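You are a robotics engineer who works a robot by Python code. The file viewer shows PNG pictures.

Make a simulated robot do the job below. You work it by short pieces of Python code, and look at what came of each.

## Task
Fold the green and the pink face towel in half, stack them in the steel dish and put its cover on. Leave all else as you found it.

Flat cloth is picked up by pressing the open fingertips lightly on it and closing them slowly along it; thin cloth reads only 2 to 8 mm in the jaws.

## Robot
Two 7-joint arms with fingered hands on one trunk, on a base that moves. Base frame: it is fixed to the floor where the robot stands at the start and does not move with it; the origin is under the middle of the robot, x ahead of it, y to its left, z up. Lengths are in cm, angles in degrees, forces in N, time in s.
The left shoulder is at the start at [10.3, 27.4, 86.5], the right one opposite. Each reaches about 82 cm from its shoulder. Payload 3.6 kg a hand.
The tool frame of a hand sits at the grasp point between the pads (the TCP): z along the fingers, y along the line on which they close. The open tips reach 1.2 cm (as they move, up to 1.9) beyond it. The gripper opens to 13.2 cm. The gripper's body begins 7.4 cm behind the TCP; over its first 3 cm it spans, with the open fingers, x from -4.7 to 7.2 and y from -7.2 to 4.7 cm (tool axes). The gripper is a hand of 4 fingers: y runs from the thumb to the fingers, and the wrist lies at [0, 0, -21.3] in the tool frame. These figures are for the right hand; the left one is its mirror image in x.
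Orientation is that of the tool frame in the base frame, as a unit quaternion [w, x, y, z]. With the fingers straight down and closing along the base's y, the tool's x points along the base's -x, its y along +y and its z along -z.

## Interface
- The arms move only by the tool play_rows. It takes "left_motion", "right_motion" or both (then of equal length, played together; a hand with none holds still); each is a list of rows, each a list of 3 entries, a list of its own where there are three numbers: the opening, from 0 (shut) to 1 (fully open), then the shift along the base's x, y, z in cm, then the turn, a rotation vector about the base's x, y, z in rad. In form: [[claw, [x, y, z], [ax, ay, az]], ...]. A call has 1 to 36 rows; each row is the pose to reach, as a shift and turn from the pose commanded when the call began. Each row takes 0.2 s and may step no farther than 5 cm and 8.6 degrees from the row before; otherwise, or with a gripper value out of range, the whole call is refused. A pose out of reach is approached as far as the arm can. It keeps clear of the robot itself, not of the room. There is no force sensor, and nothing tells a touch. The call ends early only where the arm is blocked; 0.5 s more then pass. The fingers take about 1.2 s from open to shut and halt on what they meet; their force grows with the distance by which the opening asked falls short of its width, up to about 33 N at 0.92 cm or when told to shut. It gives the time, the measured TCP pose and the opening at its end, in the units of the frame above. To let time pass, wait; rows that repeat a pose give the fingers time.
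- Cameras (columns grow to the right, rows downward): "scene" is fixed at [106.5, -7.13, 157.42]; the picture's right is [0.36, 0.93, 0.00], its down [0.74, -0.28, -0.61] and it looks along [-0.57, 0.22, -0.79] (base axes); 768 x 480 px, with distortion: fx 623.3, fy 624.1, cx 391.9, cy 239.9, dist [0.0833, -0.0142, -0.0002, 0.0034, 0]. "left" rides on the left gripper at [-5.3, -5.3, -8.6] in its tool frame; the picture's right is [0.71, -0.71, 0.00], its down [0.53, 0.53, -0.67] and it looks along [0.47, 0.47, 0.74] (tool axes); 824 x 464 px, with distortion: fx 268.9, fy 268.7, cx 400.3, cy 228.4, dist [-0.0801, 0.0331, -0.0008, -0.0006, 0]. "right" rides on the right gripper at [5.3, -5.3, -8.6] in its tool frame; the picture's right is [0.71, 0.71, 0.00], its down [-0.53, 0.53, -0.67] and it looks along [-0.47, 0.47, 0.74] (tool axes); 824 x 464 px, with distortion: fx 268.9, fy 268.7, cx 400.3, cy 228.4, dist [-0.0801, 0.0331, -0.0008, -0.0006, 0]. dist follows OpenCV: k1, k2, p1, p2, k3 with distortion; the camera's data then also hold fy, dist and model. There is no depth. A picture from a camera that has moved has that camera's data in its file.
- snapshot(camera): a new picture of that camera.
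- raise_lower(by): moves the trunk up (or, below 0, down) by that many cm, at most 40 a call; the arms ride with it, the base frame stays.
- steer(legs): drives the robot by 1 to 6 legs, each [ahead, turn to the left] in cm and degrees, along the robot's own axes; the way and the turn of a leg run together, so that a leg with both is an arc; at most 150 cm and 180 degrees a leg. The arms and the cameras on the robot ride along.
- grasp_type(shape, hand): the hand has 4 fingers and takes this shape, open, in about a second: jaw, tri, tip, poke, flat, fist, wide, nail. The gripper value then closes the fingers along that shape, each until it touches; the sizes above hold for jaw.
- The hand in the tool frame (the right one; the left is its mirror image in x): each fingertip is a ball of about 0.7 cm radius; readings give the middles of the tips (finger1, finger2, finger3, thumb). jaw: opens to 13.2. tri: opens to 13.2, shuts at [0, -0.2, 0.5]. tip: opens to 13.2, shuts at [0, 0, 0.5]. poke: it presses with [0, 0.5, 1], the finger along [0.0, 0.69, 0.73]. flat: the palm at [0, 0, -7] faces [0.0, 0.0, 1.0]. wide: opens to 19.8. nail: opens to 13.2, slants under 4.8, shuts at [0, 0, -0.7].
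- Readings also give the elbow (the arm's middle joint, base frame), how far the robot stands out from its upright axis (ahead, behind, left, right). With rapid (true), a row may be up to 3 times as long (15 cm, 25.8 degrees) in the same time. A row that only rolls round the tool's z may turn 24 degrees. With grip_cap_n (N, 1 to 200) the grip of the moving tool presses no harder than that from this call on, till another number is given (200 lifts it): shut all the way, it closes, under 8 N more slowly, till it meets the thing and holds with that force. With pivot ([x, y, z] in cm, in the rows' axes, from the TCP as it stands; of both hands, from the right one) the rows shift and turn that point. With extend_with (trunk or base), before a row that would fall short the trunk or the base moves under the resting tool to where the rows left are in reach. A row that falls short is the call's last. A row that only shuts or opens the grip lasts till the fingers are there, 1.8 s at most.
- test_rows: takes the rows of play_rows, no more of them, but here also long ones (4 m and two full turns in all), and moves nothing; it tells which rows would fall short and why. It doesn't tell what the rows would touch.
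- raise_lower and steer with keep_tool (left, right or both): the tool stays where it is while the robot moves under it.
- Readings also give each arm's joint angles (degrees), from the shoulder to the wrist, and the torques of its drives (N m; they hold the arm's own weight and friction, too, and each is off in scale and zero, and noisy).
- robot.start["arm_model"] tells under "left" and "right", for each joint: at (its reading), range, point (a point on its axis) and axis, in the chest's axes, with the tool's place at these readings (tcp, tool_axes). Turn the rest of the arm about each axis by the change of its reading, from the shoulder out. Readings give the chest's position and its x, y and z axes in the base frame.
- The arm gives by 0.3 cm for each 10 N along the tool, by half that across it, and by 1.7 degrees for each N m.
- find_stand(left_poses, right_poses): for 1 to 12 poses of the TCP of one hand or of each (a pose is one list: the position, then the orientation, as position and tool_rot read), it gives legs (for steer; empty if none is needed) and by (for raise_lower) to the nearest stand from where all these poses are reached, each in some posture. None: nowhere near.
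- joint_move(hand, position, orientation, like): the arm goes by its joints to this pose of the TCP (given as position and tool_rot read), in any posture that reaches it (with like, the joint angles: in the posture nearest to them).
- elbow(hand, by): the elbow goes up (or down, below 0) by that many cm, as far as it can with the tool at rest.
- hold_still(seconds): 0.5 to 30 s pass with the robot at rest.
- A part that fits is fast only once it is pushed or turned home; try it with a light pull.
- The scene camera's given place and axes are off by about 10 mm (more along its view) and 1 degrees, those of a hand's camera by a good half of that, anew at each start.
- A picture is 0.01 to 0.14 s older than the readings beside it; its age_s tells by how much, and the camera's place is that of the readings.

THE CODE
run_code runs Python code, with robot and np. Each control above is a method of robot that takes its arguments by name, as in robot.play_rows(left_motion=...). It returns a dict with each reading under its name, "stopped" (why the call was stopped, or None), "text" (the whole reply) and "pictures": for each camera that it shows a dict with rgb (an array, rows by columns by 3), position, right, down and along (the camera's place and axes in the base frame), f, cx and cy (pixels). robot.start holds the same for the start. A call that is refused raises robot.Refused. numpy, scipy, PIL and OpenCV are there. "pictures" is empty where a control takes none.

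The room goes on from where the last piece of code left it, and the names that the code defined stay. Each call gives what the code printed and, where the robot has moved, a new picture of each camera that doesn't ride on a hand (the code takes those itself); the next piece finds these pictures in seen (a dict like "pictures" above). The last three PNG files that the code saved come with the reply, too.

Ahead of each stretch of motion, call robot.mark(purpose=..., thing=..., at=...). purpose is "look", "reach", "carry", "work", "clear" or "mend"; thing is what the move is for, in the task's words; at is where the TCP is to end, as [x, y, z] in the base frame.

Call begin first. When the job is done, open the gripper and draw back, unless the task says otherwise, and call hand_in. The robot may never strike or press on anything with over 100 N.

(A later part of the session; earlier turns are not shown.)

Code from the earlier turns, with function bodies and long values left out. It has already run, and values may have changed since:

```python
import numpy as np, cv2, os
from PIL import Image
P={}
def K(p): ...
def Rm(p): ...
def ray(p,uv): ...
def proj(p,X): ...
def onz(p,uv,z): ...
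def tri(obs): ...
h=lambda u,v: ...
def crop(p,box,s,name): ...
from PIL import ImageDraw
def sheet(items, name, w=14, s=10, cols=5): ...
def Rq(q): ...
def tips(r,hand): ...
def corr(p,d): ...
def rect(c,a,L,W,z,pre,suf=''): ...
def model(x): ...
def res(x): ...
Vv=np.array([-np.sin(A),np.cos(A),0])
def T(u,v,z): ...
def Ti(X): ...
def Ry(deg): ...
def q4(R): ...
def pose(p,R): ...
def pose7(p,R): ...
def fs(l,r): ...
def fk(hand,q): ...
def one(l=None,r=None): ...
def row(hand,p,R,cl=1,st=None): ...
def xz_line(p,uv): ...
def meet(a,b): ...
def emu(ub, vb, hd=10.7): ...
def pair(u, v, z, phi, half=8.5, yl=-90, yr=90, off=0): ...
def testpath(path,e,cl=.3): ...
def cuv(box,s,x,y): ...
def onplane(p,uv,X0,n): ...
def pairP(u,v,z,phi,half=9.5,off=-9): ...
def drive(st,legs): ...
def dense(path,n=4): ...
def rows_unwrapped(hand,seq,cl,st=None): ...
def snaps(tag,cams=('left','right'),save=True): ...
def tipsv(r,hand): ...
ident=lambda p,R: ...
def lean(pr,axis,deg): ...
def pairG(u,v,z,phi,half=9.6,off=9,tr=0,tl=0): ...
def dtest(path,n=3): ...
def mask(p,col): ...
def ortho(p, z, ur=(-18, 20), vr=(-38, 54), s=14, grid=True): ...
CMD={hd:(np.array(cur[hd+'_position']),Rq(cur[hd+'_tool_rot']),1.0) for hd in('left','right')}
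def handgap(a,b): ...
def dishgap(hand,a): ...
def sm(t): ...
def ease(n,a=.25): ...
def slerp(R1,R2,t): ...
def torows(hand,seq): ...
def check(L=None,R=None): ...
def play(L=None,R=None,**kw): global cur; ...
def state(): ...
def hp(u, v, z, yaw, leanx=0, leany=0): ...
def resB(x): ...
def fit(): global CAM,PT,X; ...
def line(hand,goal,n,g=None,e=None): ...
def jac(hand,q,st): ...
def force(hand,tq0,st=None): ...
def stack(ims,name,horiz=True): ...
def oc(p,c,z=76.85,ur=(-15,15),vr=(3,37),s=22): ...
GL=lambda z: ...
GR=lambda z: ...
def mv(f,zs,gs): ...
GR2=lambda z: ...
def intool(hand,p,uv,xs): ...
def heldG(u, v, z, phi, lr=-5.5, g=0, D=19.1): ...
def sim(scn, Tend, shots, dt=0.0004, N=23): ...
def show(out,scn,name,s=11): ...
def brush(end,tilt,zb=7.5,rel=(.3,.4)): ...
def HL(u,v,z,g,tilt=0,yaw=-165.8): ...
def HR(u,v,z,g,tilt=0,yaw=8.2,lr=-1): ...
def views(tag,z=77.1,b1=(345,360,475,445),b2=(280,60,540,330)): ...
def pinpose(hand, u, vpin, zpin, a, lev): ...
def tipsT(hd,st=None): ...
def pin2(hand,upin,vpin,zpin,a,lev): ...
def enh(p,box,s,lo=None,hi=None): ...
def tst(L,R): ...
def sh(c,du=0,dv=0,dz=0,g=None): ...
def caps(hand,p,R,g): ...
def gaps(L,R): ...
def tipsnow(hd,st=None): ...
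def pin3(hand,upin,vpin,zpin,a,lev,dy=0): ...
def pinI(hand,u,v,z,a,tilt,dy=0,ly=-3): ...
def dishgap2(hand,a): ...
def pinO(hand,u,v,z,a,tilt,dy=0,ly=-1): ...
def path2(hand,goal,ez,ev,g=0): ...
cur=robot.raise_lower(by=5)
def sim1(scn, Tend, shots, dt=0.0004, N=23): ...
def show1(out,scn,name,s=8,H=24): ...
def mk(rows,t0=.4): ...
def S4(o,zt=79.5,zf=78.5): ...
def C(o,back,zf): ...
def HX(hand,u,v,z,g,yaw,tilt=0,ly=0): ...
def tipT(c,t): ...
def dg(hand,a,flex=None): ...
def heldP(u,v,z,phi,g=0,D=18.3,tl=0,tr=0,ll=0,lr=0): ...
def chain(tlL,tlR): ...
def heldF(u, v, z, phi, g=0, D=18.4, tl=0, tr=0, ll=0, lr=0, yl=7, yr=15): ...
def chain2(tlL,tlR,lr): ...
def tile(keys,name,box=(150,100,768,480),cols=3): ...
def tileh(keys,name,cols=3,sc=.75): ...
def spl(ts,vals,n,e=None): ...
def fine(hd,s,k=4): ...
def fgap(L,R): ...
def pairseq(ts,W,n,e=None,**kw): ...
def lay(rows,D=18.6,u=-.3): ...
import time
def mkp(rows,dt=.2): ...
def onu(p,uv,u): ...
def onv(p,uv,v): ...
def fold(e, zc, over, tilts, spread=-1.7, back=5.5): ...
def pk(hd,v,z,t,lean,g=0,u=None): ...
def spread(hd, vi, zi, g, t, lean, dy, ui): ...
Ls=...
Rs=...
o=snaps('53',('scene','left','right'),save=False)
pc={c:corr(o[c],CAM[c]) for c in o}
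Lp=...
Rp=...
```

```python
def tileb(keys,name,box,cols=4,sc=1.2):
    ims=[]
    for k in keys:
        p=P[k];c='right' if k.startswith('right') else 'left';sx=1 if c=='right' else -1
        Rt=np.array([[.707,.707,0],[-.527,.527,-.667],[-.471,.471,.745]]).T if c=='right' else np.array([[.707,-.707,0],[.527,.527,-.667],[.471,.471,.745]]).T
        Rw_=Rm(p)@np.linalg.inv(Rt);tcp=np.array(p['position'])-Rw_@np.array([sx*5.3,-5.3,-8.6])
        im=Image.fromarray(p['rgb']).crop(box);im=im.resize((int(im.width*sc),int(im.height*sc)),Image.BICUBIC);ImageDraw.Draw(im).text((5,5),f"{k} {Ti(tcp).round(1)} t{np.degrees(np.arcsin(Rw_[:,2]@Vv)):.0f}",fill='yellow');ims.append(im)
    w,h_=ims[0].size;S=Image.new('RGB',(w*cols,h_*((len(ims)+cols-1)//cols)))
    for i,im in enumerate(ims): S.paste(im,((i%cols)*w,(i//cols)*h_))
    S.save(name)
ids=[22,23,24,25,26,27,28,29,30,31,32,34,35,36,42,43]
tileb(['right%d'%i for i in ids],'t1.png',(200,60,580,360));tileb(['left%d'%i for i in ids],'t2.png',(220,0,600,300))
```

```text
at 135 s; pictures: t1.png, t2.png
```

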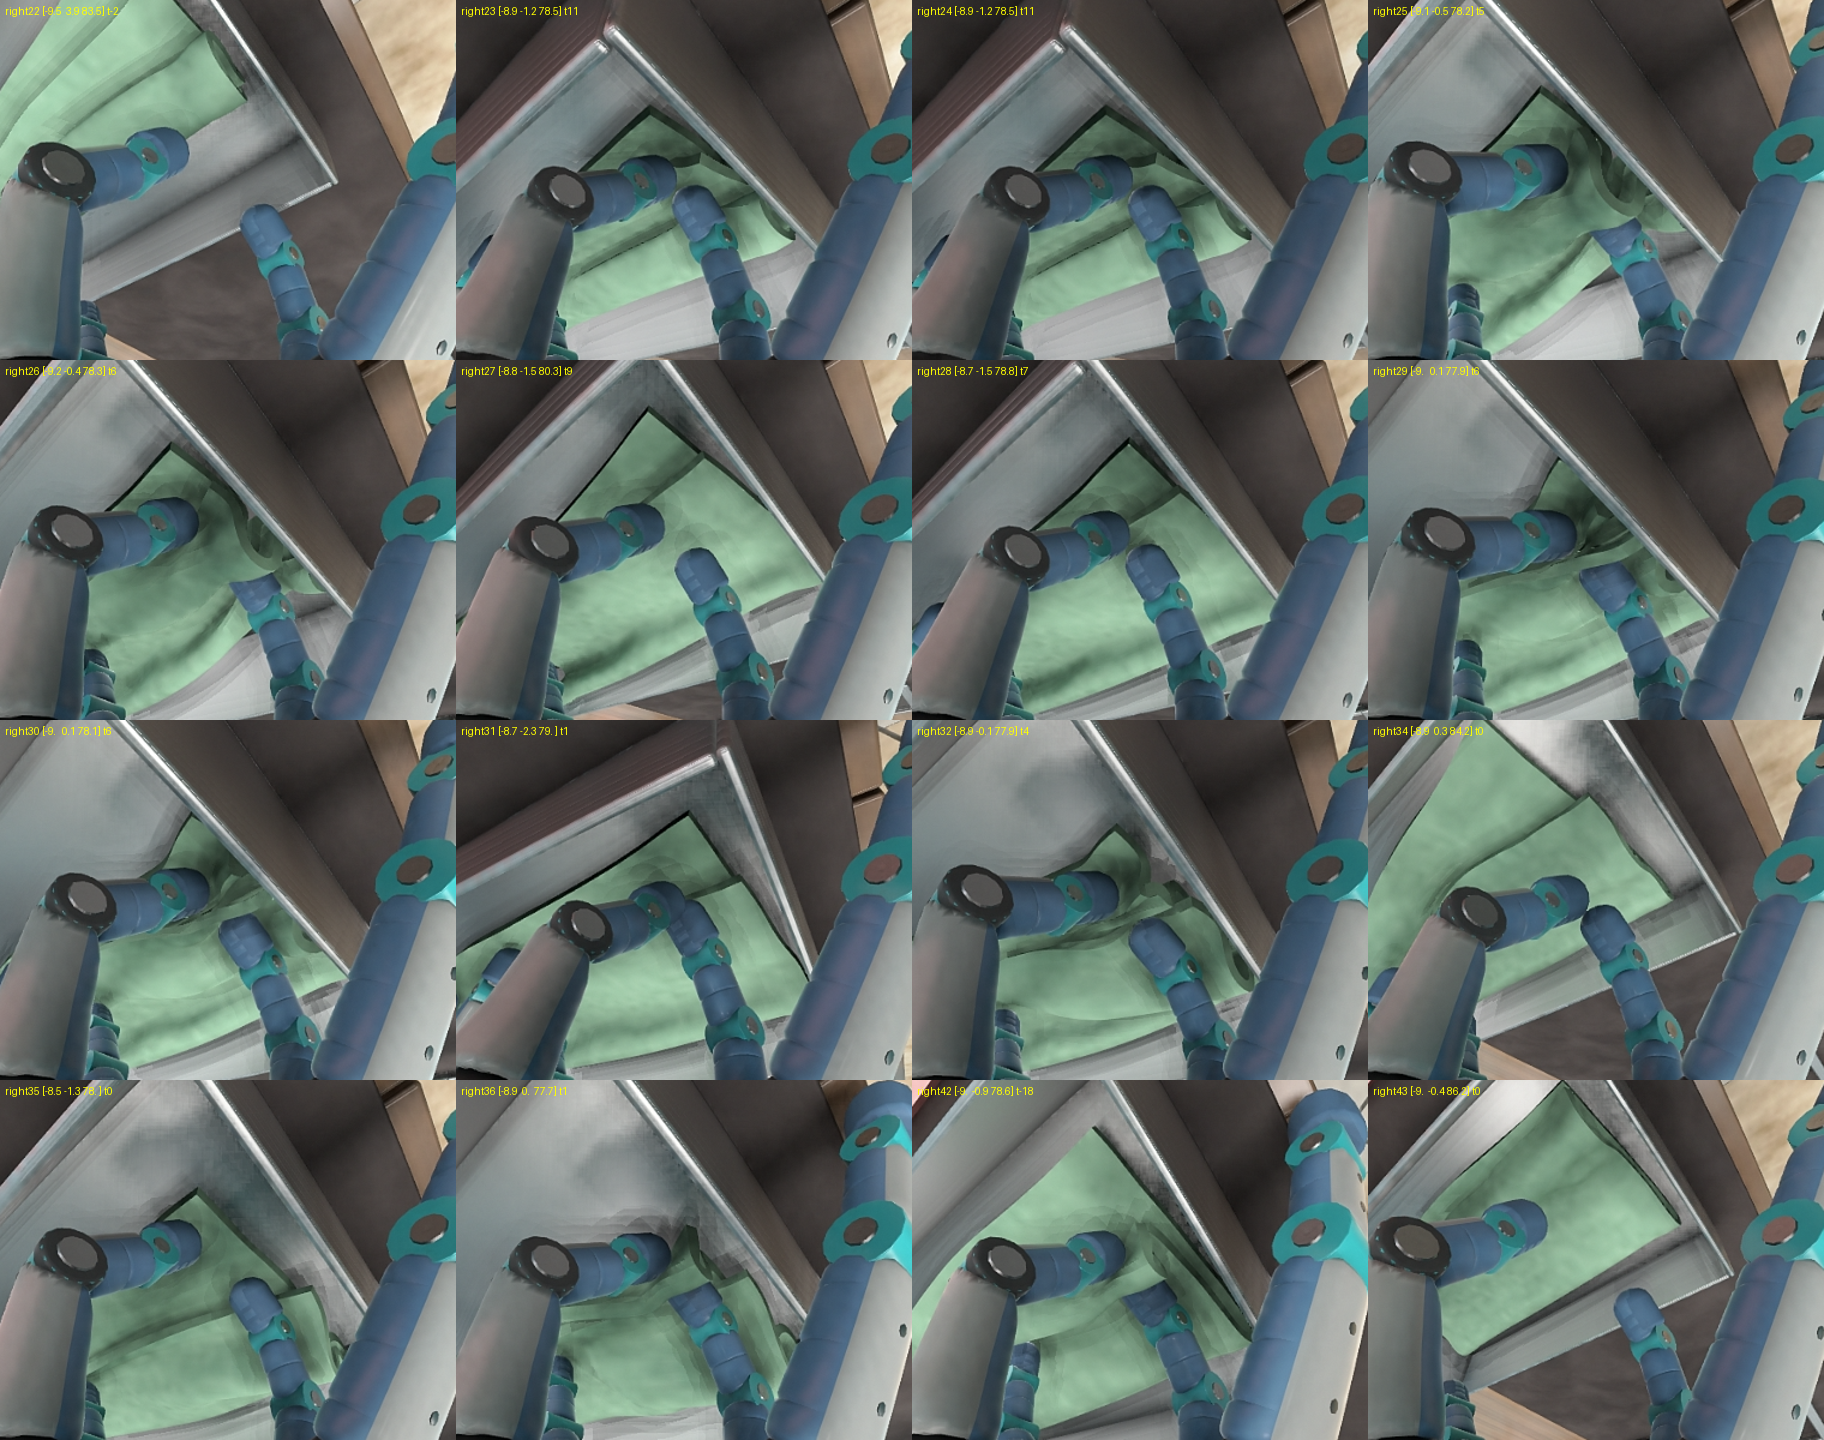

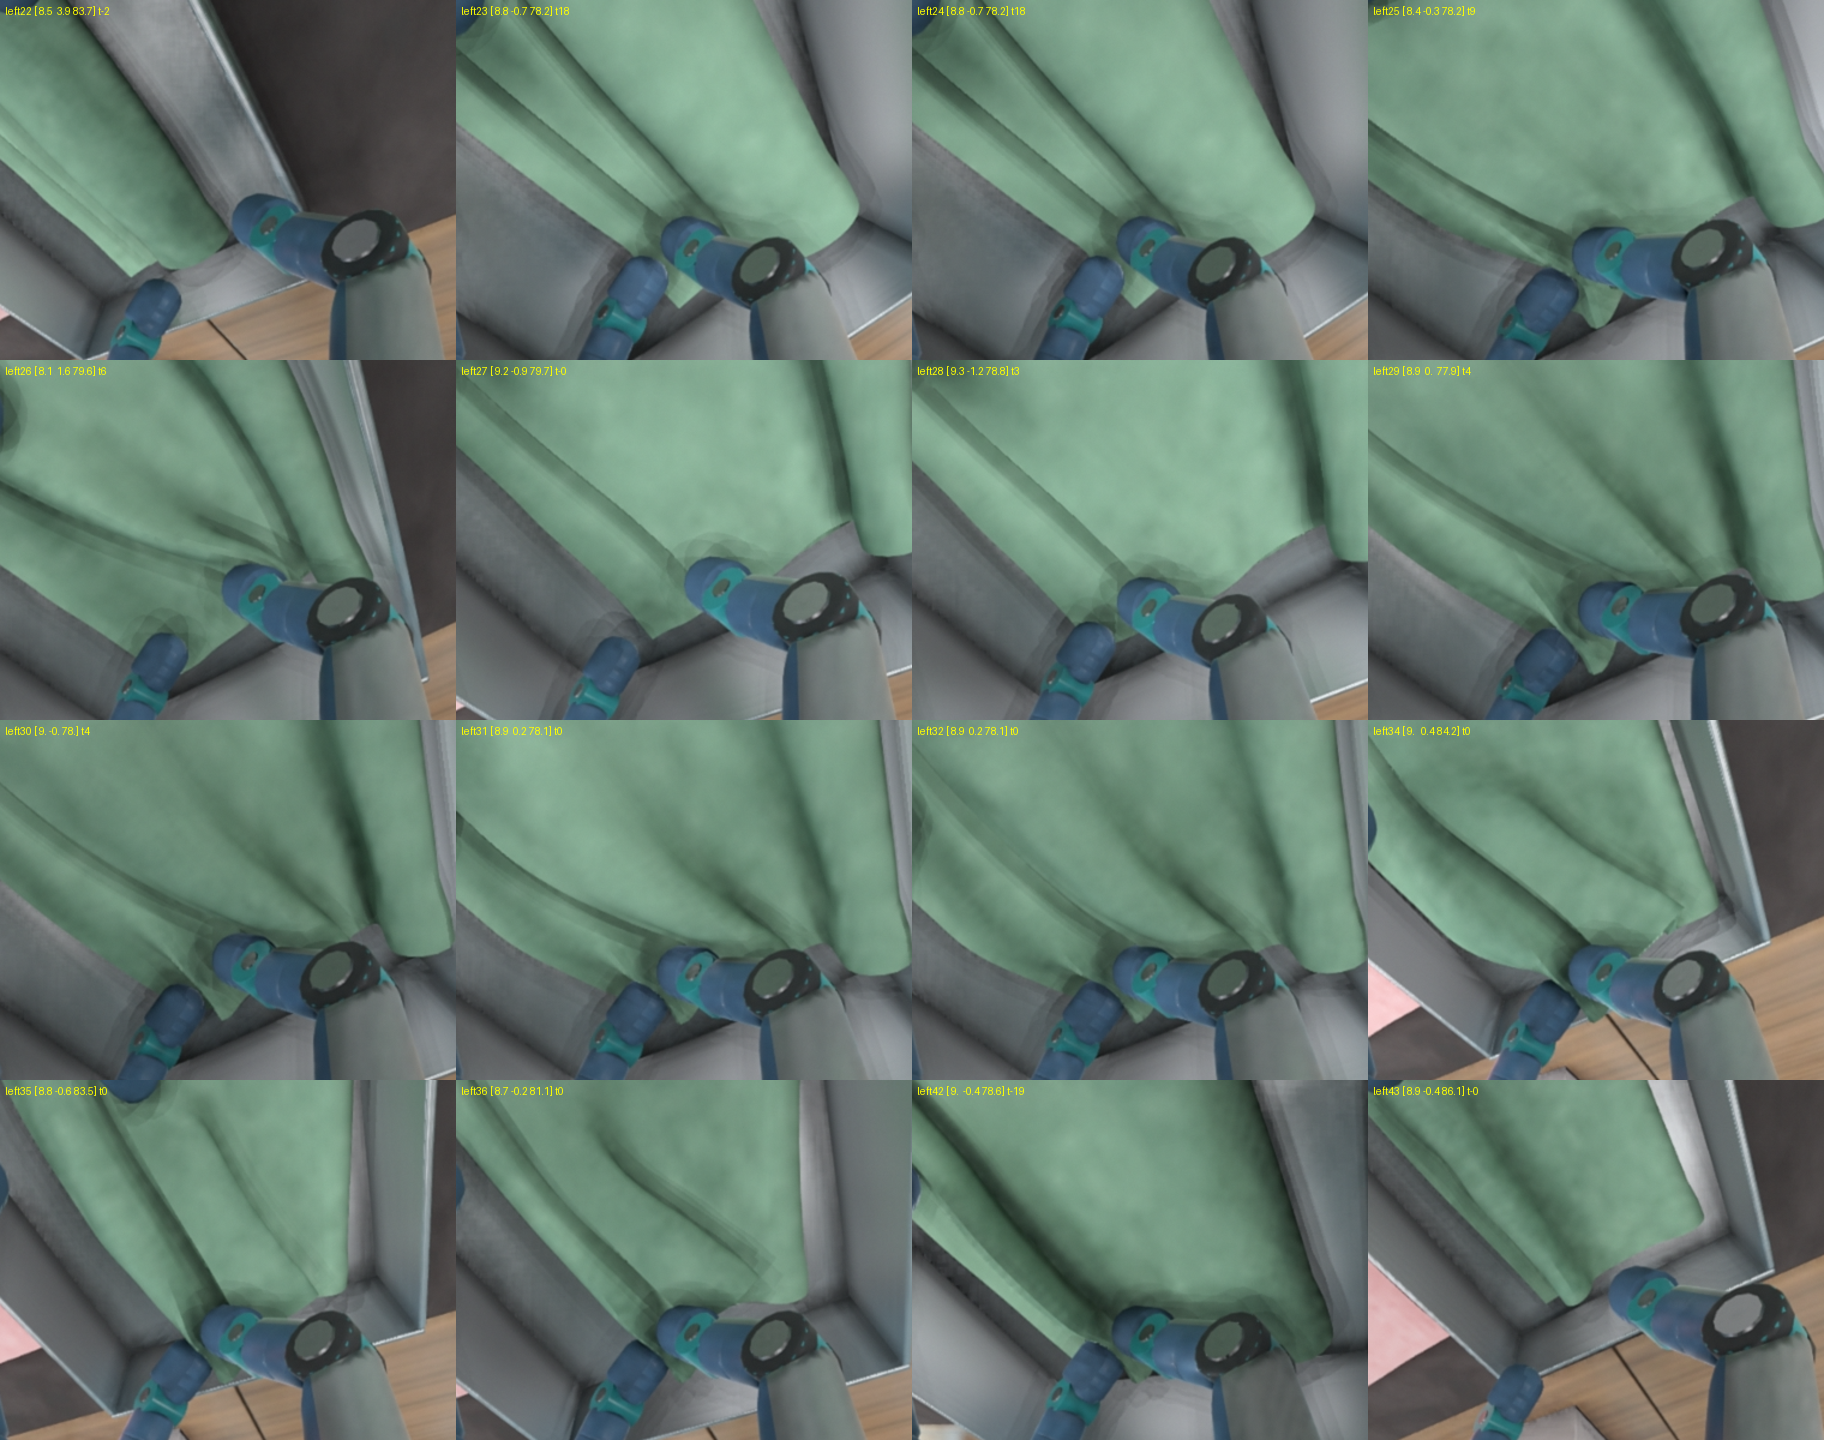

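```python
for k,q in Lp.items(): print('L',k,[Ti(onz(pc['left'],cuv((320,80),6,*q),z)).round(2) for z in(77.7,78.2,78.8,79.5)])
def oce(p,c,z,ur,vr,s,lo,hi):
    a=np.array(oc(p,c,z,ur,vr,s)).astype(float);return Image.fromarray(np.clip((a-lo)*255/(hi-lo),0,255).astype(np.uint8))
stack([oce(o['left'],'left',78.1,(-13,4),(-7,8),50,90,200),oce(o['right'],'right',78.8,(-4,13),(-7,8),50,120,250)],'top.png')
print(Ti(pc['left']['position']),Ti(pc['right']['position']))
```

```text
L low corner [array([-11.37,  -3.43,  77.7 ]), array([-11.47,  -3.12,  78.2 ]), array([-11.58,  -2.75,  78.8 ]), array([-11.72,  -2.32,  79.5 ])]
L green corner [array([-11.17,  -4.58,  77.7 ]), array([-11.27,  -4.23,  78.2 ]), array([-11.4 ,  -3.81,  78.8 ]), array([-11.54,  -3.33,  79.5 ])]
L flap corner top [array([-10.1 ,  -2.14,  77.7 ]), array([-10.24,  -1.88,  78.2 ]), array([-10.41,  -1.56,  78.8 ]), array([-10.6 ,  -1.19,  79.5 ])]
L flap corner bot [array([-10.27,  -1.94,  77.7 ]), array([-10.4 ,  -1.69,  78.2 ]), array([-10.56,  -1.38,  78.8 ]), array([-10.75,  -1.02,  79.5 ])]
L foot [array([-10.03,  -0.91,  77.7 ]), array([-10.17,  -0.69,  78.2 ]), array([-10.34,  -0.42,  78.8 ]), array([-10.54,  -0.1 ,  79.5 ])]
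L apex [array([-9.34, -1.32, 77.7 ]), array([-9.5 , -1.09, 78.2 ]), array([-9.7, -0.8, 78.8]), array([-9.93, -0.47, 79.5 ])]
L up [array([-9.71,  0.2 , 77.7 ]), array([-9.86,  0.39, 78.2 ]), array([-10.05,   0.61,  78.8 ]), array([-10.26,   0.87,  79.5 ])]
L inner foot [array([-10.31,   1.67,  77.7 ]), array([-10.44,   1.81,  78.2 ]), array([-10.6 ,   1.97,  78.8 ]), array([-10.78,   2.16,  79.5 ])]
[-14.22   5.71  92.52] [ 2.53 -4.63 95.45]
at 135 s; pictures: top.png
```

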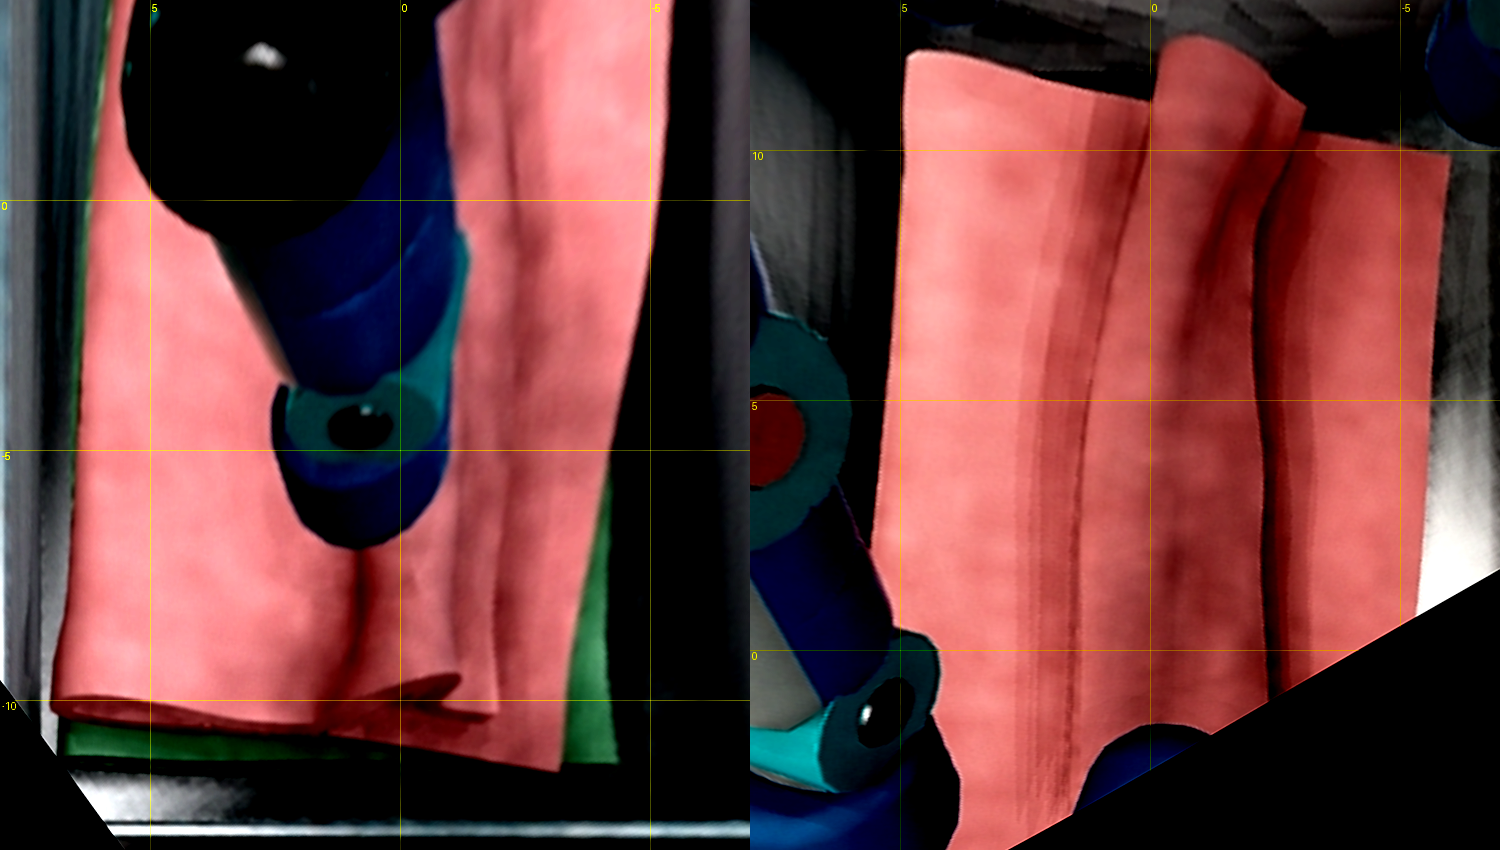

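```python
def sim4(scn,Tend,shots,dt=1e-4,N=12):
    # upper layer only, node 0 at the crease; path rows (t, v_out, z_out, v_in, z_in) of the tip centres above the flat lower layer
    B=len(scn);ds=1.0;th=.33;g=981.;A=lambda k:np.array([s[k] for s in scn],float)[:,None]
    Lb,mu,mt,bump=A('Lb'),A('mu'),A('mt'),A('bump');kb=g*Lb**3;ks=6e6;kc=1.5e6
    FL=lambda y:bump*np.exp(-(np.maximum(y+3,0)/2.6)**2)
    ts=np.arange(0,Tend,dt);PA=np.stack([np.stack([np.interp(ts,np.array(s['path'])[:,0],np.array(s['path'])[:,k]) for k in range(1,5)],1) for s in scn],1)
    x=[]
    for s in scn:
        cv=np.array(s['shape']);S=np.r_[0,np.cumsum(abs(np.diff(cv)))];q=S[-1]-np.arange(N)[::-1]*ds;cv=np.r_[cv[0]+10,cv];S=np.r_[-10,S]
        x.append(np.interp(q,S,cv.real)+1j*np.interp(q,S,cv.imag))
    x=np.array(x);x0=x[:,:1].copy();v=np.zeros_like(x);out=[]
    def contact(pen,nrm,vel,m):
        vn=(vel*nrm.conj()).real;fn=np.maximum(0,kc*pen-600*vn)*(pen>0);vt=vel-vn*nrm;return fn*nrm-vt*np.minimum(.4/dt,m*fn/(abs(vt)+.05))
    I,J=np.meshgrid(np.arange(N),np.arange(N-1),indexing='ij');ok=(J<I-2)|(J>I+1)
    for n,t in enumerate(ts):
        F=np.full(x.shape,-1j*g)-(8+60*(t<.3))*v
        d=x[:,1:]-x[:,:-1];l=abs(d);e=d/l;dv=v[:,1:]-v[:,:-1];ff=(ks*(l-ds)+500*(dv*e.conj()).real)*e;F[:,:-1]+=ff;F[:,1:]-=ff
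        a=np.angle(e[:,1:]/e[:,:-1]);w=(dv*e.conj()).imag/l;M=kb*(a+.01*(w[:,1:]-w[:,:-1]))
        f1=M*1j*e[:,:-1]/l[:,:-1];f2=M*1j*e[:,1:]/l[:,1:];F[:,:-2]-=f1;F[:,1:-1]+=f1+f2;F[:,2:]-=f2
        F[:,:1]+=1e6*(x0-x[:,:1])-500*v[:,:1]
        sl=(FL(x.real+.05)-FL(x.real-.05))/.1;F+=contact(th/2+FL(x.real)-x.imag,(1j-sl)/np.hypot(1,sl),v,mu)
        for k,sg in((0,-1),(2,1)):
            c=PA[n,:,k,None]+1j*PA[n,:,k+1,None];vc=(c-(PA[max(n-1,0),:,k,None]+1j*PA[max(n-1,0),:,k+1,None]))/dt
            for off,r in((0,.7),(.8*(sg*.72+.69j),.72),(1.6*(sg*.72+.69j),.75)):
                cc=c+off;u=np.clip(((cc-x[:,:-1])*d.conj()).real/l**2,0,1);dd=x[:,:-1]+u*d-cc;fc=contact(r+th/2-abs(dd),dd/(abs(dd)+1e-9),v[:,:-1]+u*dv-vc,mt);F[:,:-1]+=fc*(1-u);F[:,1:]+=fc*u
        if n%50==0: bb,ii,jj=np.nonzero((abs(x[:,:,None]-((x[:,1:]+x[:,:-1])/2)[:,None])<1.2)&ok)
        if len(bb):
            A_=x[bb,jj];D=d[bb,jj];u=np.clip(((x[bb,ii]-A_)*D.conj()).real/abs(D)**2,0,1);dd=x[bb,ii]-A_-u*D
            ff=.4*contact(th-abs(dd),dd/(abs(dd)+1e-9),v[bb,ii]-v[bb,jj]*(1-u)-v[bb,jj+1]*u,mu[bb,0])
            np.add.at(F,(bb,ii),ff);np.add.at(F,(bb,jj),-ff*(1-u));np.add.at(F,(bb,jj+1),-ff*u)
        v+=F*dt;x+=v*dt
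        if any(abs(t-s)<dt/2 for s in shots): out.append((x.copy(),PA[n].copy()))
    return out
def show4(out,scn,name,s=15):
    W,H=14*s,int(5.5*s);im=Image.new('RGB',(W*len(out),H*len(scn)),'white');d=ImageDraw.Draw(im)
    for k,(x,pa) in enumerate(out):
        for b in range(len(scn)):
            f=lambda z:(k*W+(z.real+7.5)*s,b*H+H-(z.imag+.3)*s)
            yy=np.linspace(-5.7,5,40);d.line([f(q) for q in yy+1j*scn[b]['bump']*np.exp(-(np.maximum(yy+3,0)/2.6)**2)],fill='gray')
            for j in(0,2):
                c=pa[b,j]+1j*min(pa[b,j+1],4.3);p=f(c);d.ellipse([p[0]-.7*s,p[1]-.7*s,p[0]+.7*s,p[1]+.7*s],fill='lightblue')
            d.line([f(z) for z in x[b]],fill='red',width=3);d.text((k*W+2,b*H+2),f"{scn[b].get('nm','')} edge {x[b,-1].real:.1f}",fill='black')
    im.save(name)
sh8=[3+.17j,1.4+.3j,.9+1j,.6+1.9j,0+2.4j,-.6+2.1j,-1+1.4j,-1.4+1.1j,-2.1+1.1j]
def stroke(v0,vi,press=.03,bump=.9,v1=-5.5):
    fl=lambda y:bump*np.exp(-(max(y+3,0)/2.6)**2)+1.03-press
    p=[(0,v0,5,vi,4.5),(.4,v0,5,vi,4.5),(1.0,v0,fl(v0)+.03,vi,fl(vi))]
    for q in np.linspace(0,1,9)[1:]: y=v0+(v1-v0)*q;p.append((1.1+.8*q,y,fl(y),vi,fl(vi)))
    return p+[(2.1,v1-.2,5,vi,4.5)]
scn=[dict(Lb=Lb,mu=1.,mt=mt,bump=.9,shape=sh8,path=stroke(v0,2.6),nm=f'L{Lb} mt{mt} v{v0}') for Lb in(.8,1.1) for mt in(1.,1.2) for v0 in(-1.6,-1.0,-.4)]
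t0=time.time();out=sim4(scn,2.6,[.39,.75,.9,1.05,1.3,1.6,1.9,2.55]);print(time.time()-t0);show4(out,scn,'sim.png')
```

```text
39.70775842666626
at 135 s; pictures: sim.png
```

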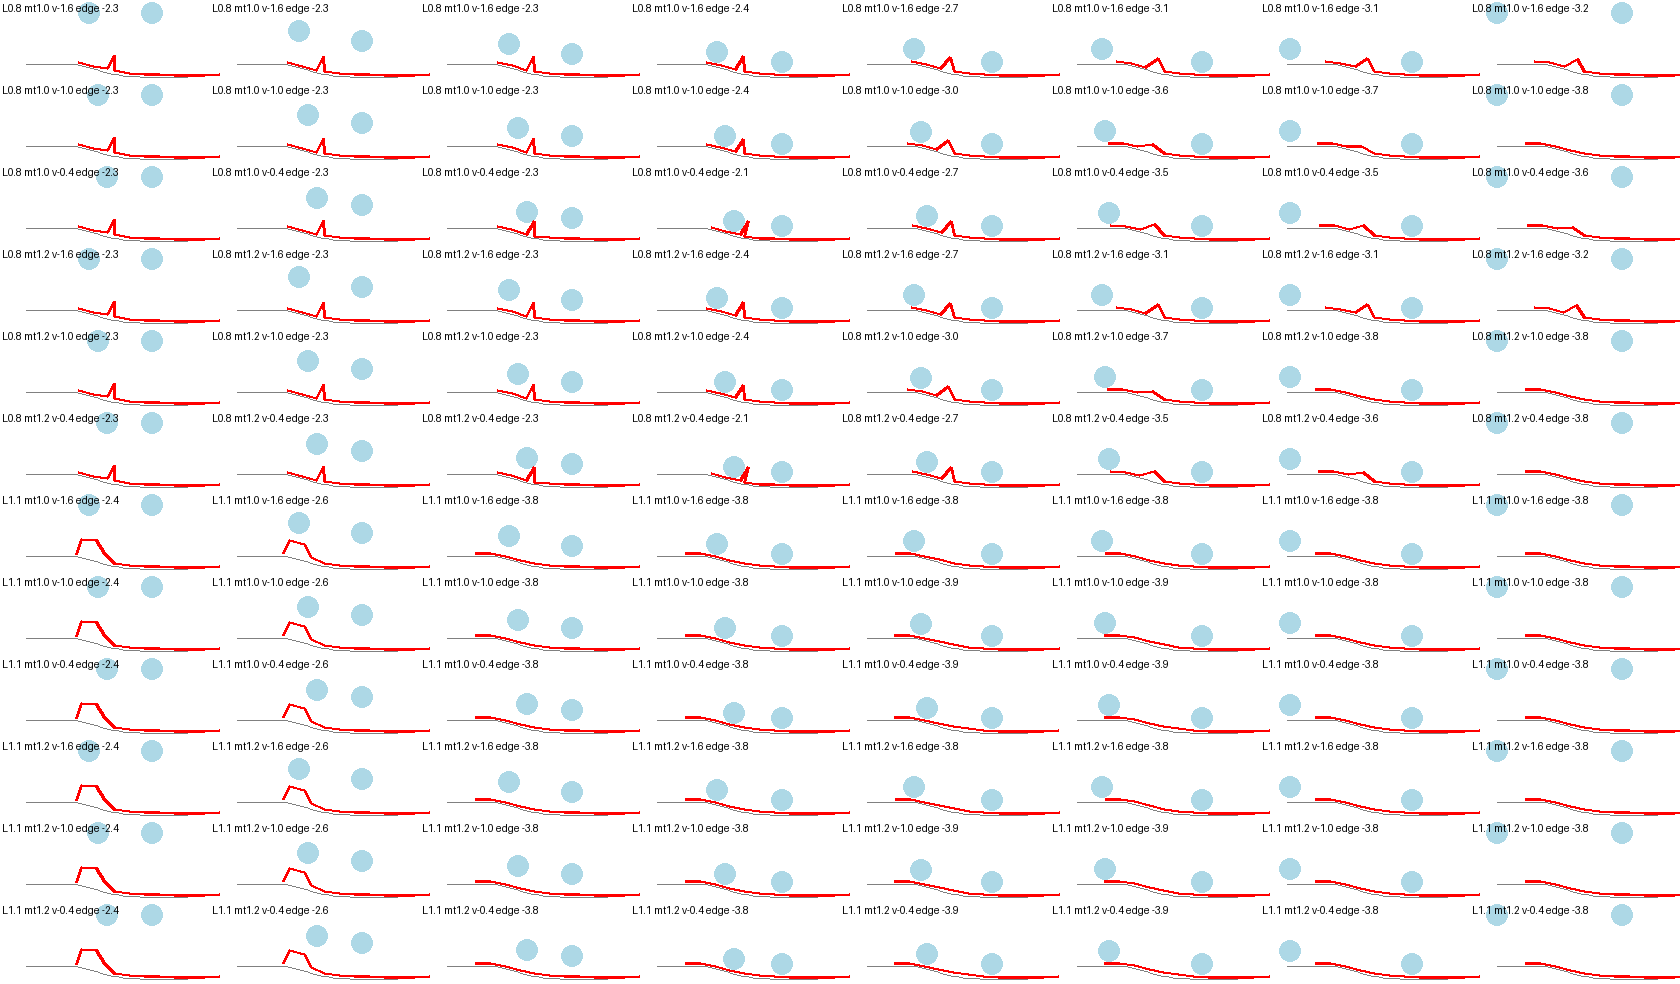

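```python
def two(hd,vo,zo,vi,zi,uc,dy,lean):
    # pose from both tips' places (commanded)
    yaw=(-185.8 if hd=='left' else -13.8)+dy;c_=abs(np.cos(np.radians(yaw)))
    a=np.hypot((vi-vo)/c_,zo-zi)/2;t=-np.degrees(np.arctan2(zo-zi,vi-vo));R_=HX(hd,0,0,0,0,yaw,t,lean)[1]
    return (T(uc,(vo+vi)/2,(zo+zi)/2)-R_.apply([0,0,.5]),R_,(a-.7)/6.6)
gL=two('left',-.8,78.3,2.4,78.3,-8.3,-3.5,1);gR=two('right',-1.15,78.35,2.3,78.25,7.7,-1.5,0)
print(gL[2],gR[2],Ti(gL[0]),Ti(gR[0]))
def down(hd,goal):
    p0,R0,g0=CMD[hd];d=goal[0]-p0
    return [(p0+np.array([d[0]*b,d[1]*b,d[2]*a]),slerp(R0,goal[1],b),g) for a,b,g in zip([.08,.25,.48,.72,.9,1],[.3,.7,.95,1,1,1],[(g0+goal[2])/2]+[goal[2]]*5)]
Ls=down('left',gL);Rs=down('right',gR);check(Ls,Rs);fgap(Ls,Rs)
eL=two('left',-4.2,78.3,2.4,78.3,-8.3,-3.5,1);eR=two('right',-5.1,78.75,2.3,78.25,7.9,-1.5,0)
print(dg('left',gL),dg('right',gR),dg('left',eL),dg('right',eR),handgap(eL,eR))
for c in(gL,gR,eL,eR):
    a=.7+6.6*c[2];print(tipT(c,[0,a,.52]),tipT(c,[0,-a,.48]),tipT(c,[9.6,0,-.9]))
```

```text
0.1395925713936642 0.16501269676036187 [-8.31  0.8  78.8 ] [ 7.7   0.59 78.8 ]
left step 1.45 1.2 dish gap [3.1 3.1 3.1 2.3 1.8 1.5]
right step 1.72 2.4 dish gap [3.7 3.7 3.4 2.3 1.4 1. ]
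hand gap [1.  1.2 1.4 1.4 1.4 1.4]
every row is in reach
fine hand gap [0.7 1.  1.3 1.4 1.4 1.4]
(np.float64(5.6), np.float64(1.51), np.float64(2.79), np.float64(1.5)) (np.float64(3.1), np.float64(0.98), np.float64(1.61), np.float64(3.1)) (np.float64(3.9), np.float64(1.51), np.float64(1.01), np.float64(2.62)) (np.float64(5.03), np.float64(1.3), np.float64(2.61), np.float64(0.71)) 1.2736188914180657
[-8.56 -0.8  78.28] [-8.04  2.4  78.32] [ 1.15 -0.75 79.87]
[ 8.17  2.3  78.23] [ 7.23 -1.15 78.37] [-1.56  3.15 79.63]
[-8.84 -4.2  78.28] [-7.76  2.4  78.32] [ 1.15 -2.45 79.87]
[ 8.91  2.3  78.23] [ 6.89 -5.1  78.77] [-1.36  1.22 79.73]
at 135 s; pictures: scene
```

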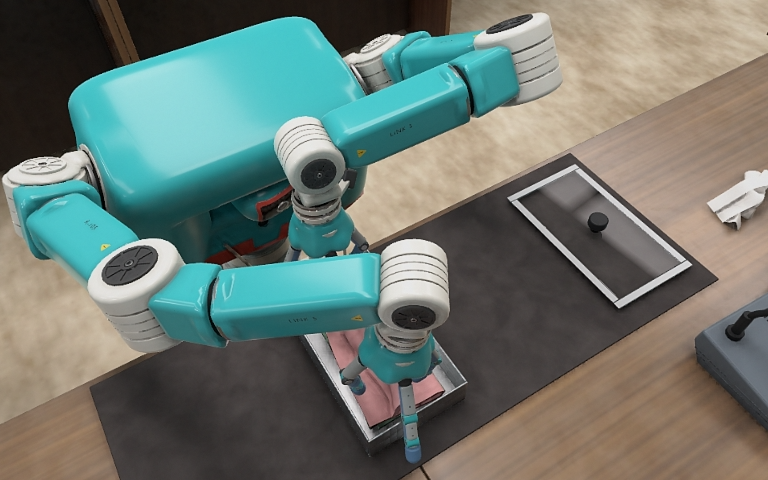

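```python
TQ={hd:np.array(cur[hd+'_joint torques']) for hd in('left','right')}
robot.mark(purpose='mend',thing='pink face towel',at=list(map(float,gR[0])))
play(Ls,Rs)
for hd in TQ: print(hd,force(hd,TQ[hd])[:2],[Ti(x).round(2) for x in tipsnow(hd)])
o=snaps('54',('scene','left','right'),save=False)
stack([enh(o['left'],(270,60,540,330),3,20,230),enh(o['right'],(230,20,500,290),3,20,240)],'z2.png')
stack([oc(o[c],c,78.3,(-15,15),(-10,10),28) for c in('scene','left','right')],'top.png')
```

```text
t 136.6 stopped None
left [-8.43  0.71 79.12] err [-0.1  -0.11  0.32] [ 0.1   0.31 -0.14] gap 1.93 
  tips [[-8.99, 0.01, -0.41], [-0.02, 0.77, 0.08], [9.05, 0.06, -0.56], [0.03, -0.97, 0.23]] 
  tq [11.39, 2.82, 4.74, -1.37, 0.04, 0.11, 0.08] q [125.3, 39.8, -85.1, 113.6, 112.6, -77.0, -1.9]
right [ 7.7   0.66 79.05] err [-0.02  0.07  0.25] [-0.21  0.04 -0.22] gap 2.12 
  tips [[9.6, -0.03, -0.94], [0.05, 1.41, 0.39], [-9.58, -0.02, -1.0], [-0.02, -1.58, 0.51]] 
  tq [13.84, 4.37, 4.28, -0.74, 0.05, 0.07, -0.08] q [112.3, 19.2, -70.9, 63.0, 96.6, -98.2, -7.2]
left (array([ 1.83, -0.31,  0.49]), 1.2926690435494466) [array([-8.57, -0.05, 79.04]), array([-8.23,  1.66, 78.89])]
right (array([-0.56, -2.3 ,  1.93]), 1.4456178104153645) [array([ 8.03,  2.02, 78.62]), array([ 7.29, -0.88, 78.59])]
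at 137 s; pictures: scene, z2.png, top.png
```

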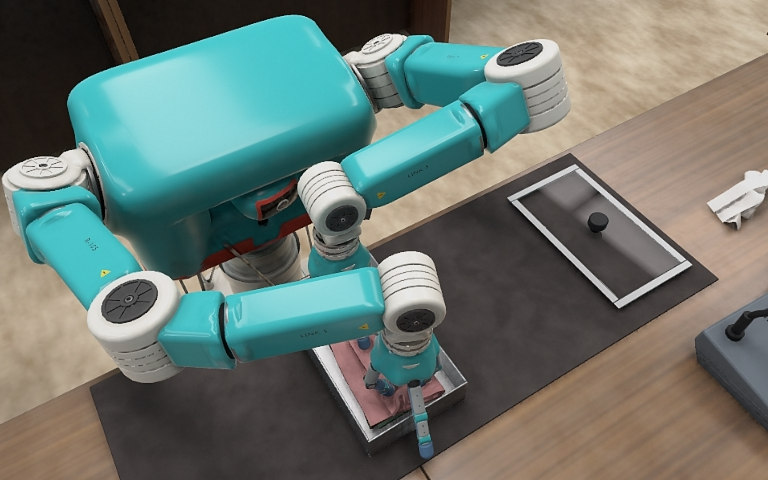

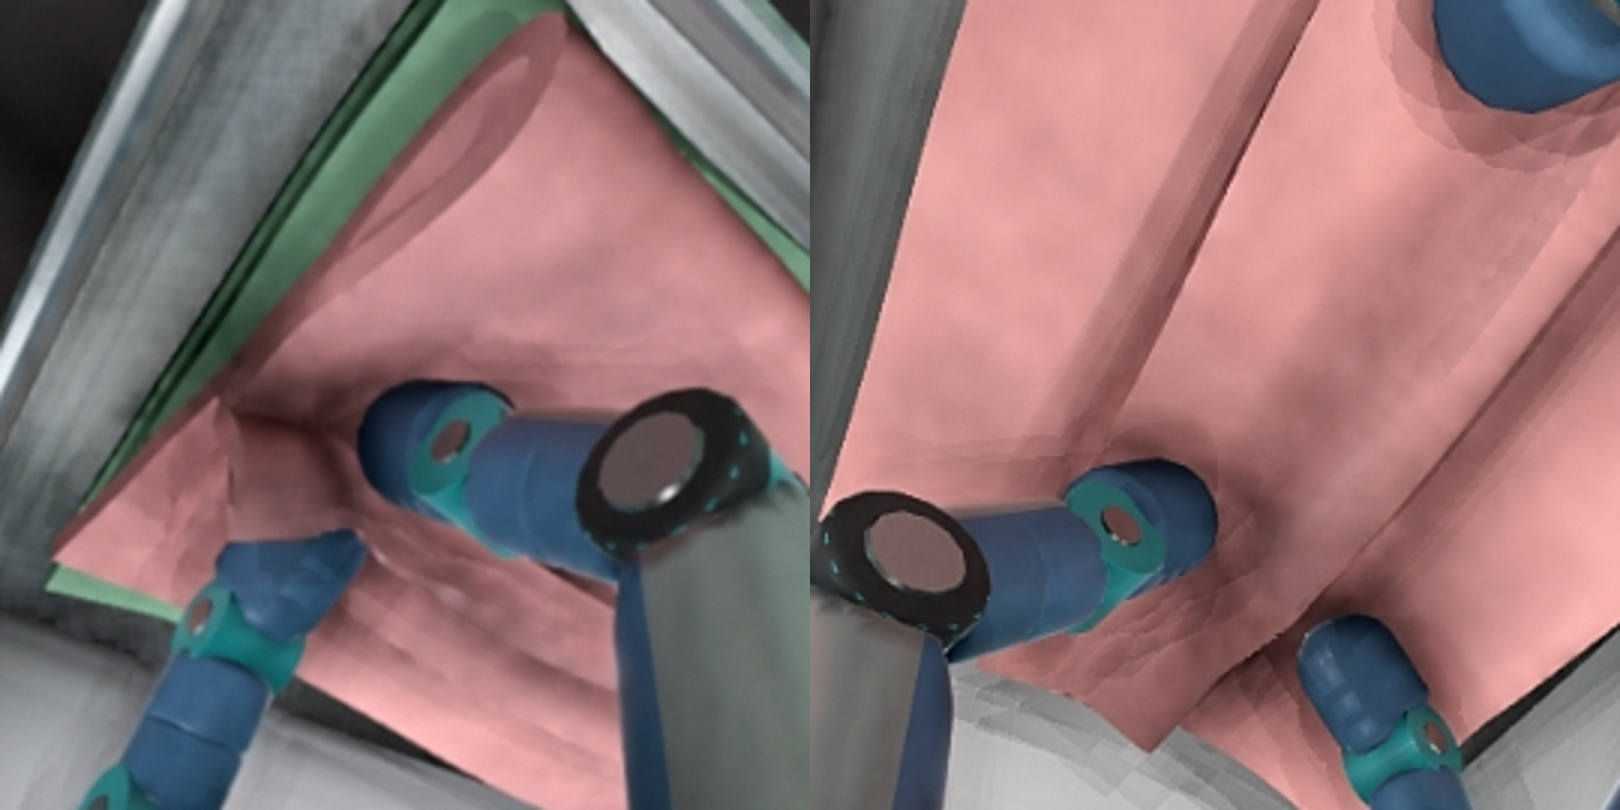

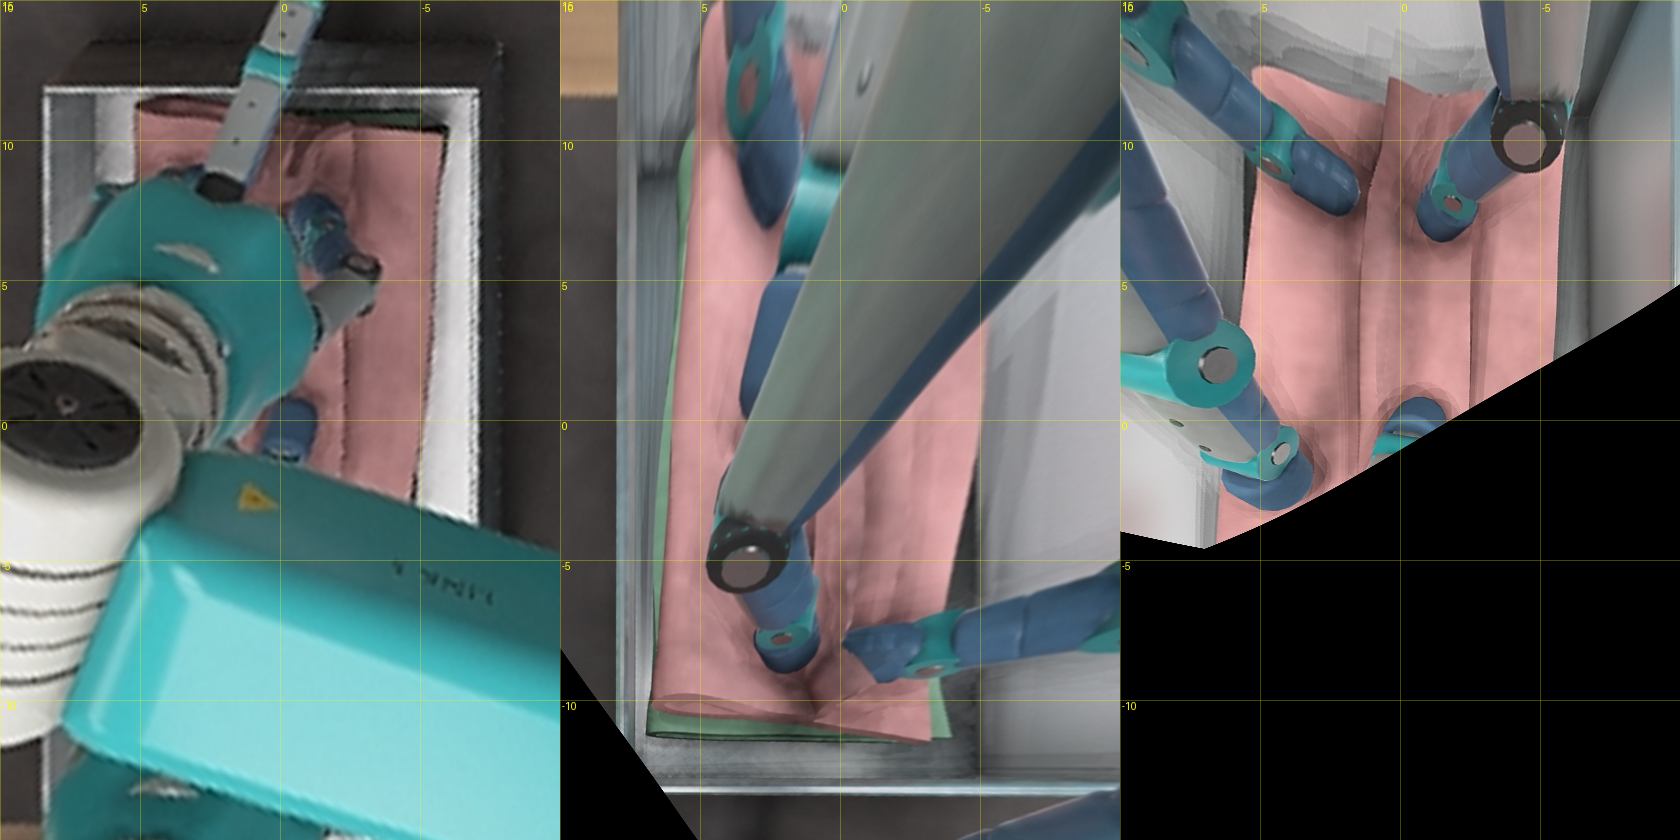

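```python
Ls=[two('left',vo,78.15,vi,78.15,-8.3,-3.5,1) for vo,vi in((-1.65,2.0),(-2.3,1.9),(-3.0,1.8),(-3.65,1.7),(-4.3,1.6))]
Rs=[two('right',vo,zo,2.0,78.12,uc,-1.5,0) for vo,zo,uc in((-2,78.42,7.75),(-2.85,78.65,7.8),(-3.7,78.8,7.85),(-4.5,78.8,7.9),(-5.3,78.7,7.95))]
for S in(Ls,Rs):
    b=S[-1];g0=b[2];S+=[sh(b,dv=0,dz=1.3,g=g0+.04),sh(b,dv=.1,dz=3.2,g=g0+.08),sh(b,dv=.2,dz=5.1,g=g0+.08),sh(b,dv=.2,dz=6,g=g0+.08)]
print([round(a[2],3) for a in Ls],[round(a[2],3) for a in Rs])
check(Ls,Rs)
play(Ls,Rs)
o=snaps('55',('scene','left','right'),save=False)
stack([Image.fromarray(o['left']['rgb']),Image.fromarray(o['right']['rgb'])],'hands.png',False)
crop(o['scene'],(250,200,500,470),4,'z.png')
stack([oc(o[c],c,78.3,(-15,15),(-10,10),28) for c in('scene','left','right')],'top.png')
```

```text
[np.float64(0.174), np.float64(0.216), np.float64(0.262), np.float64(0.305), np.float64(0.347), np.float64(0.387), np.float64(0.427), np.float64(0.427), np.float64(0.427)] [np.float64(0.209), np.float64(0.277), np.float64(0.345), np.float64(0.407), np.float64(0.469), np.float64(0.509), np.float64(0.549), np.float64(0.549), np.float64(0.549)]
left step 1.9 0.0 dish gap [1.4 1.4 1.4 1.1 0.7 0.9 1.5 2.4 3. ]
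right step 1.9 2.6 dish gap [1.  1.2 1.3 1.2 0.5 0.5 0.8 2.2 2.9]
hand gap [1.6 1.7 1.7 1.6 1.5 1.5 1.5 1.5 1.5]
every row is in reach
t 139.5 stopped None
left [-8.56 -1.19 84.95] err [-0.24 -0.09  0.3 ] [ 0.1   0.31 -0.14] gap 5.74 
  tips [[-9.56, 0.09, -0.91], [0.04, 3.45, 0.45], [9.54, 0.04, -0.82], [0.03, -3.53, 0.5]] 
  tq [12.38, 3.45, 5.21, -2.52, 0.04, -0.11, 0.05] q [130.6, 38.5, -80.5, 106.2, 119.6, -83.5, -4.7]
right [ 7.99 -1.49 85.2 ] err [ 0.06 -0.07  0.29] [ 0.07 -0.01  0.01] gap 7.28 
  tips [[9.61, -0.07, -0.99], [-0.07, 4.24, 0.5], [-9.58, -0.02, -1.0], [-0.03, -4.28, 0.49]] 
  tq [14.52, 5.2, 4.6, -0.53, 0.03, -0.02, -0.03] q [119.1, 21.3, -70.4, 59.2, 100.5, -105.0, -10.5]
at 139 s; pictures: scene, hands.png, z.png, top.png
```

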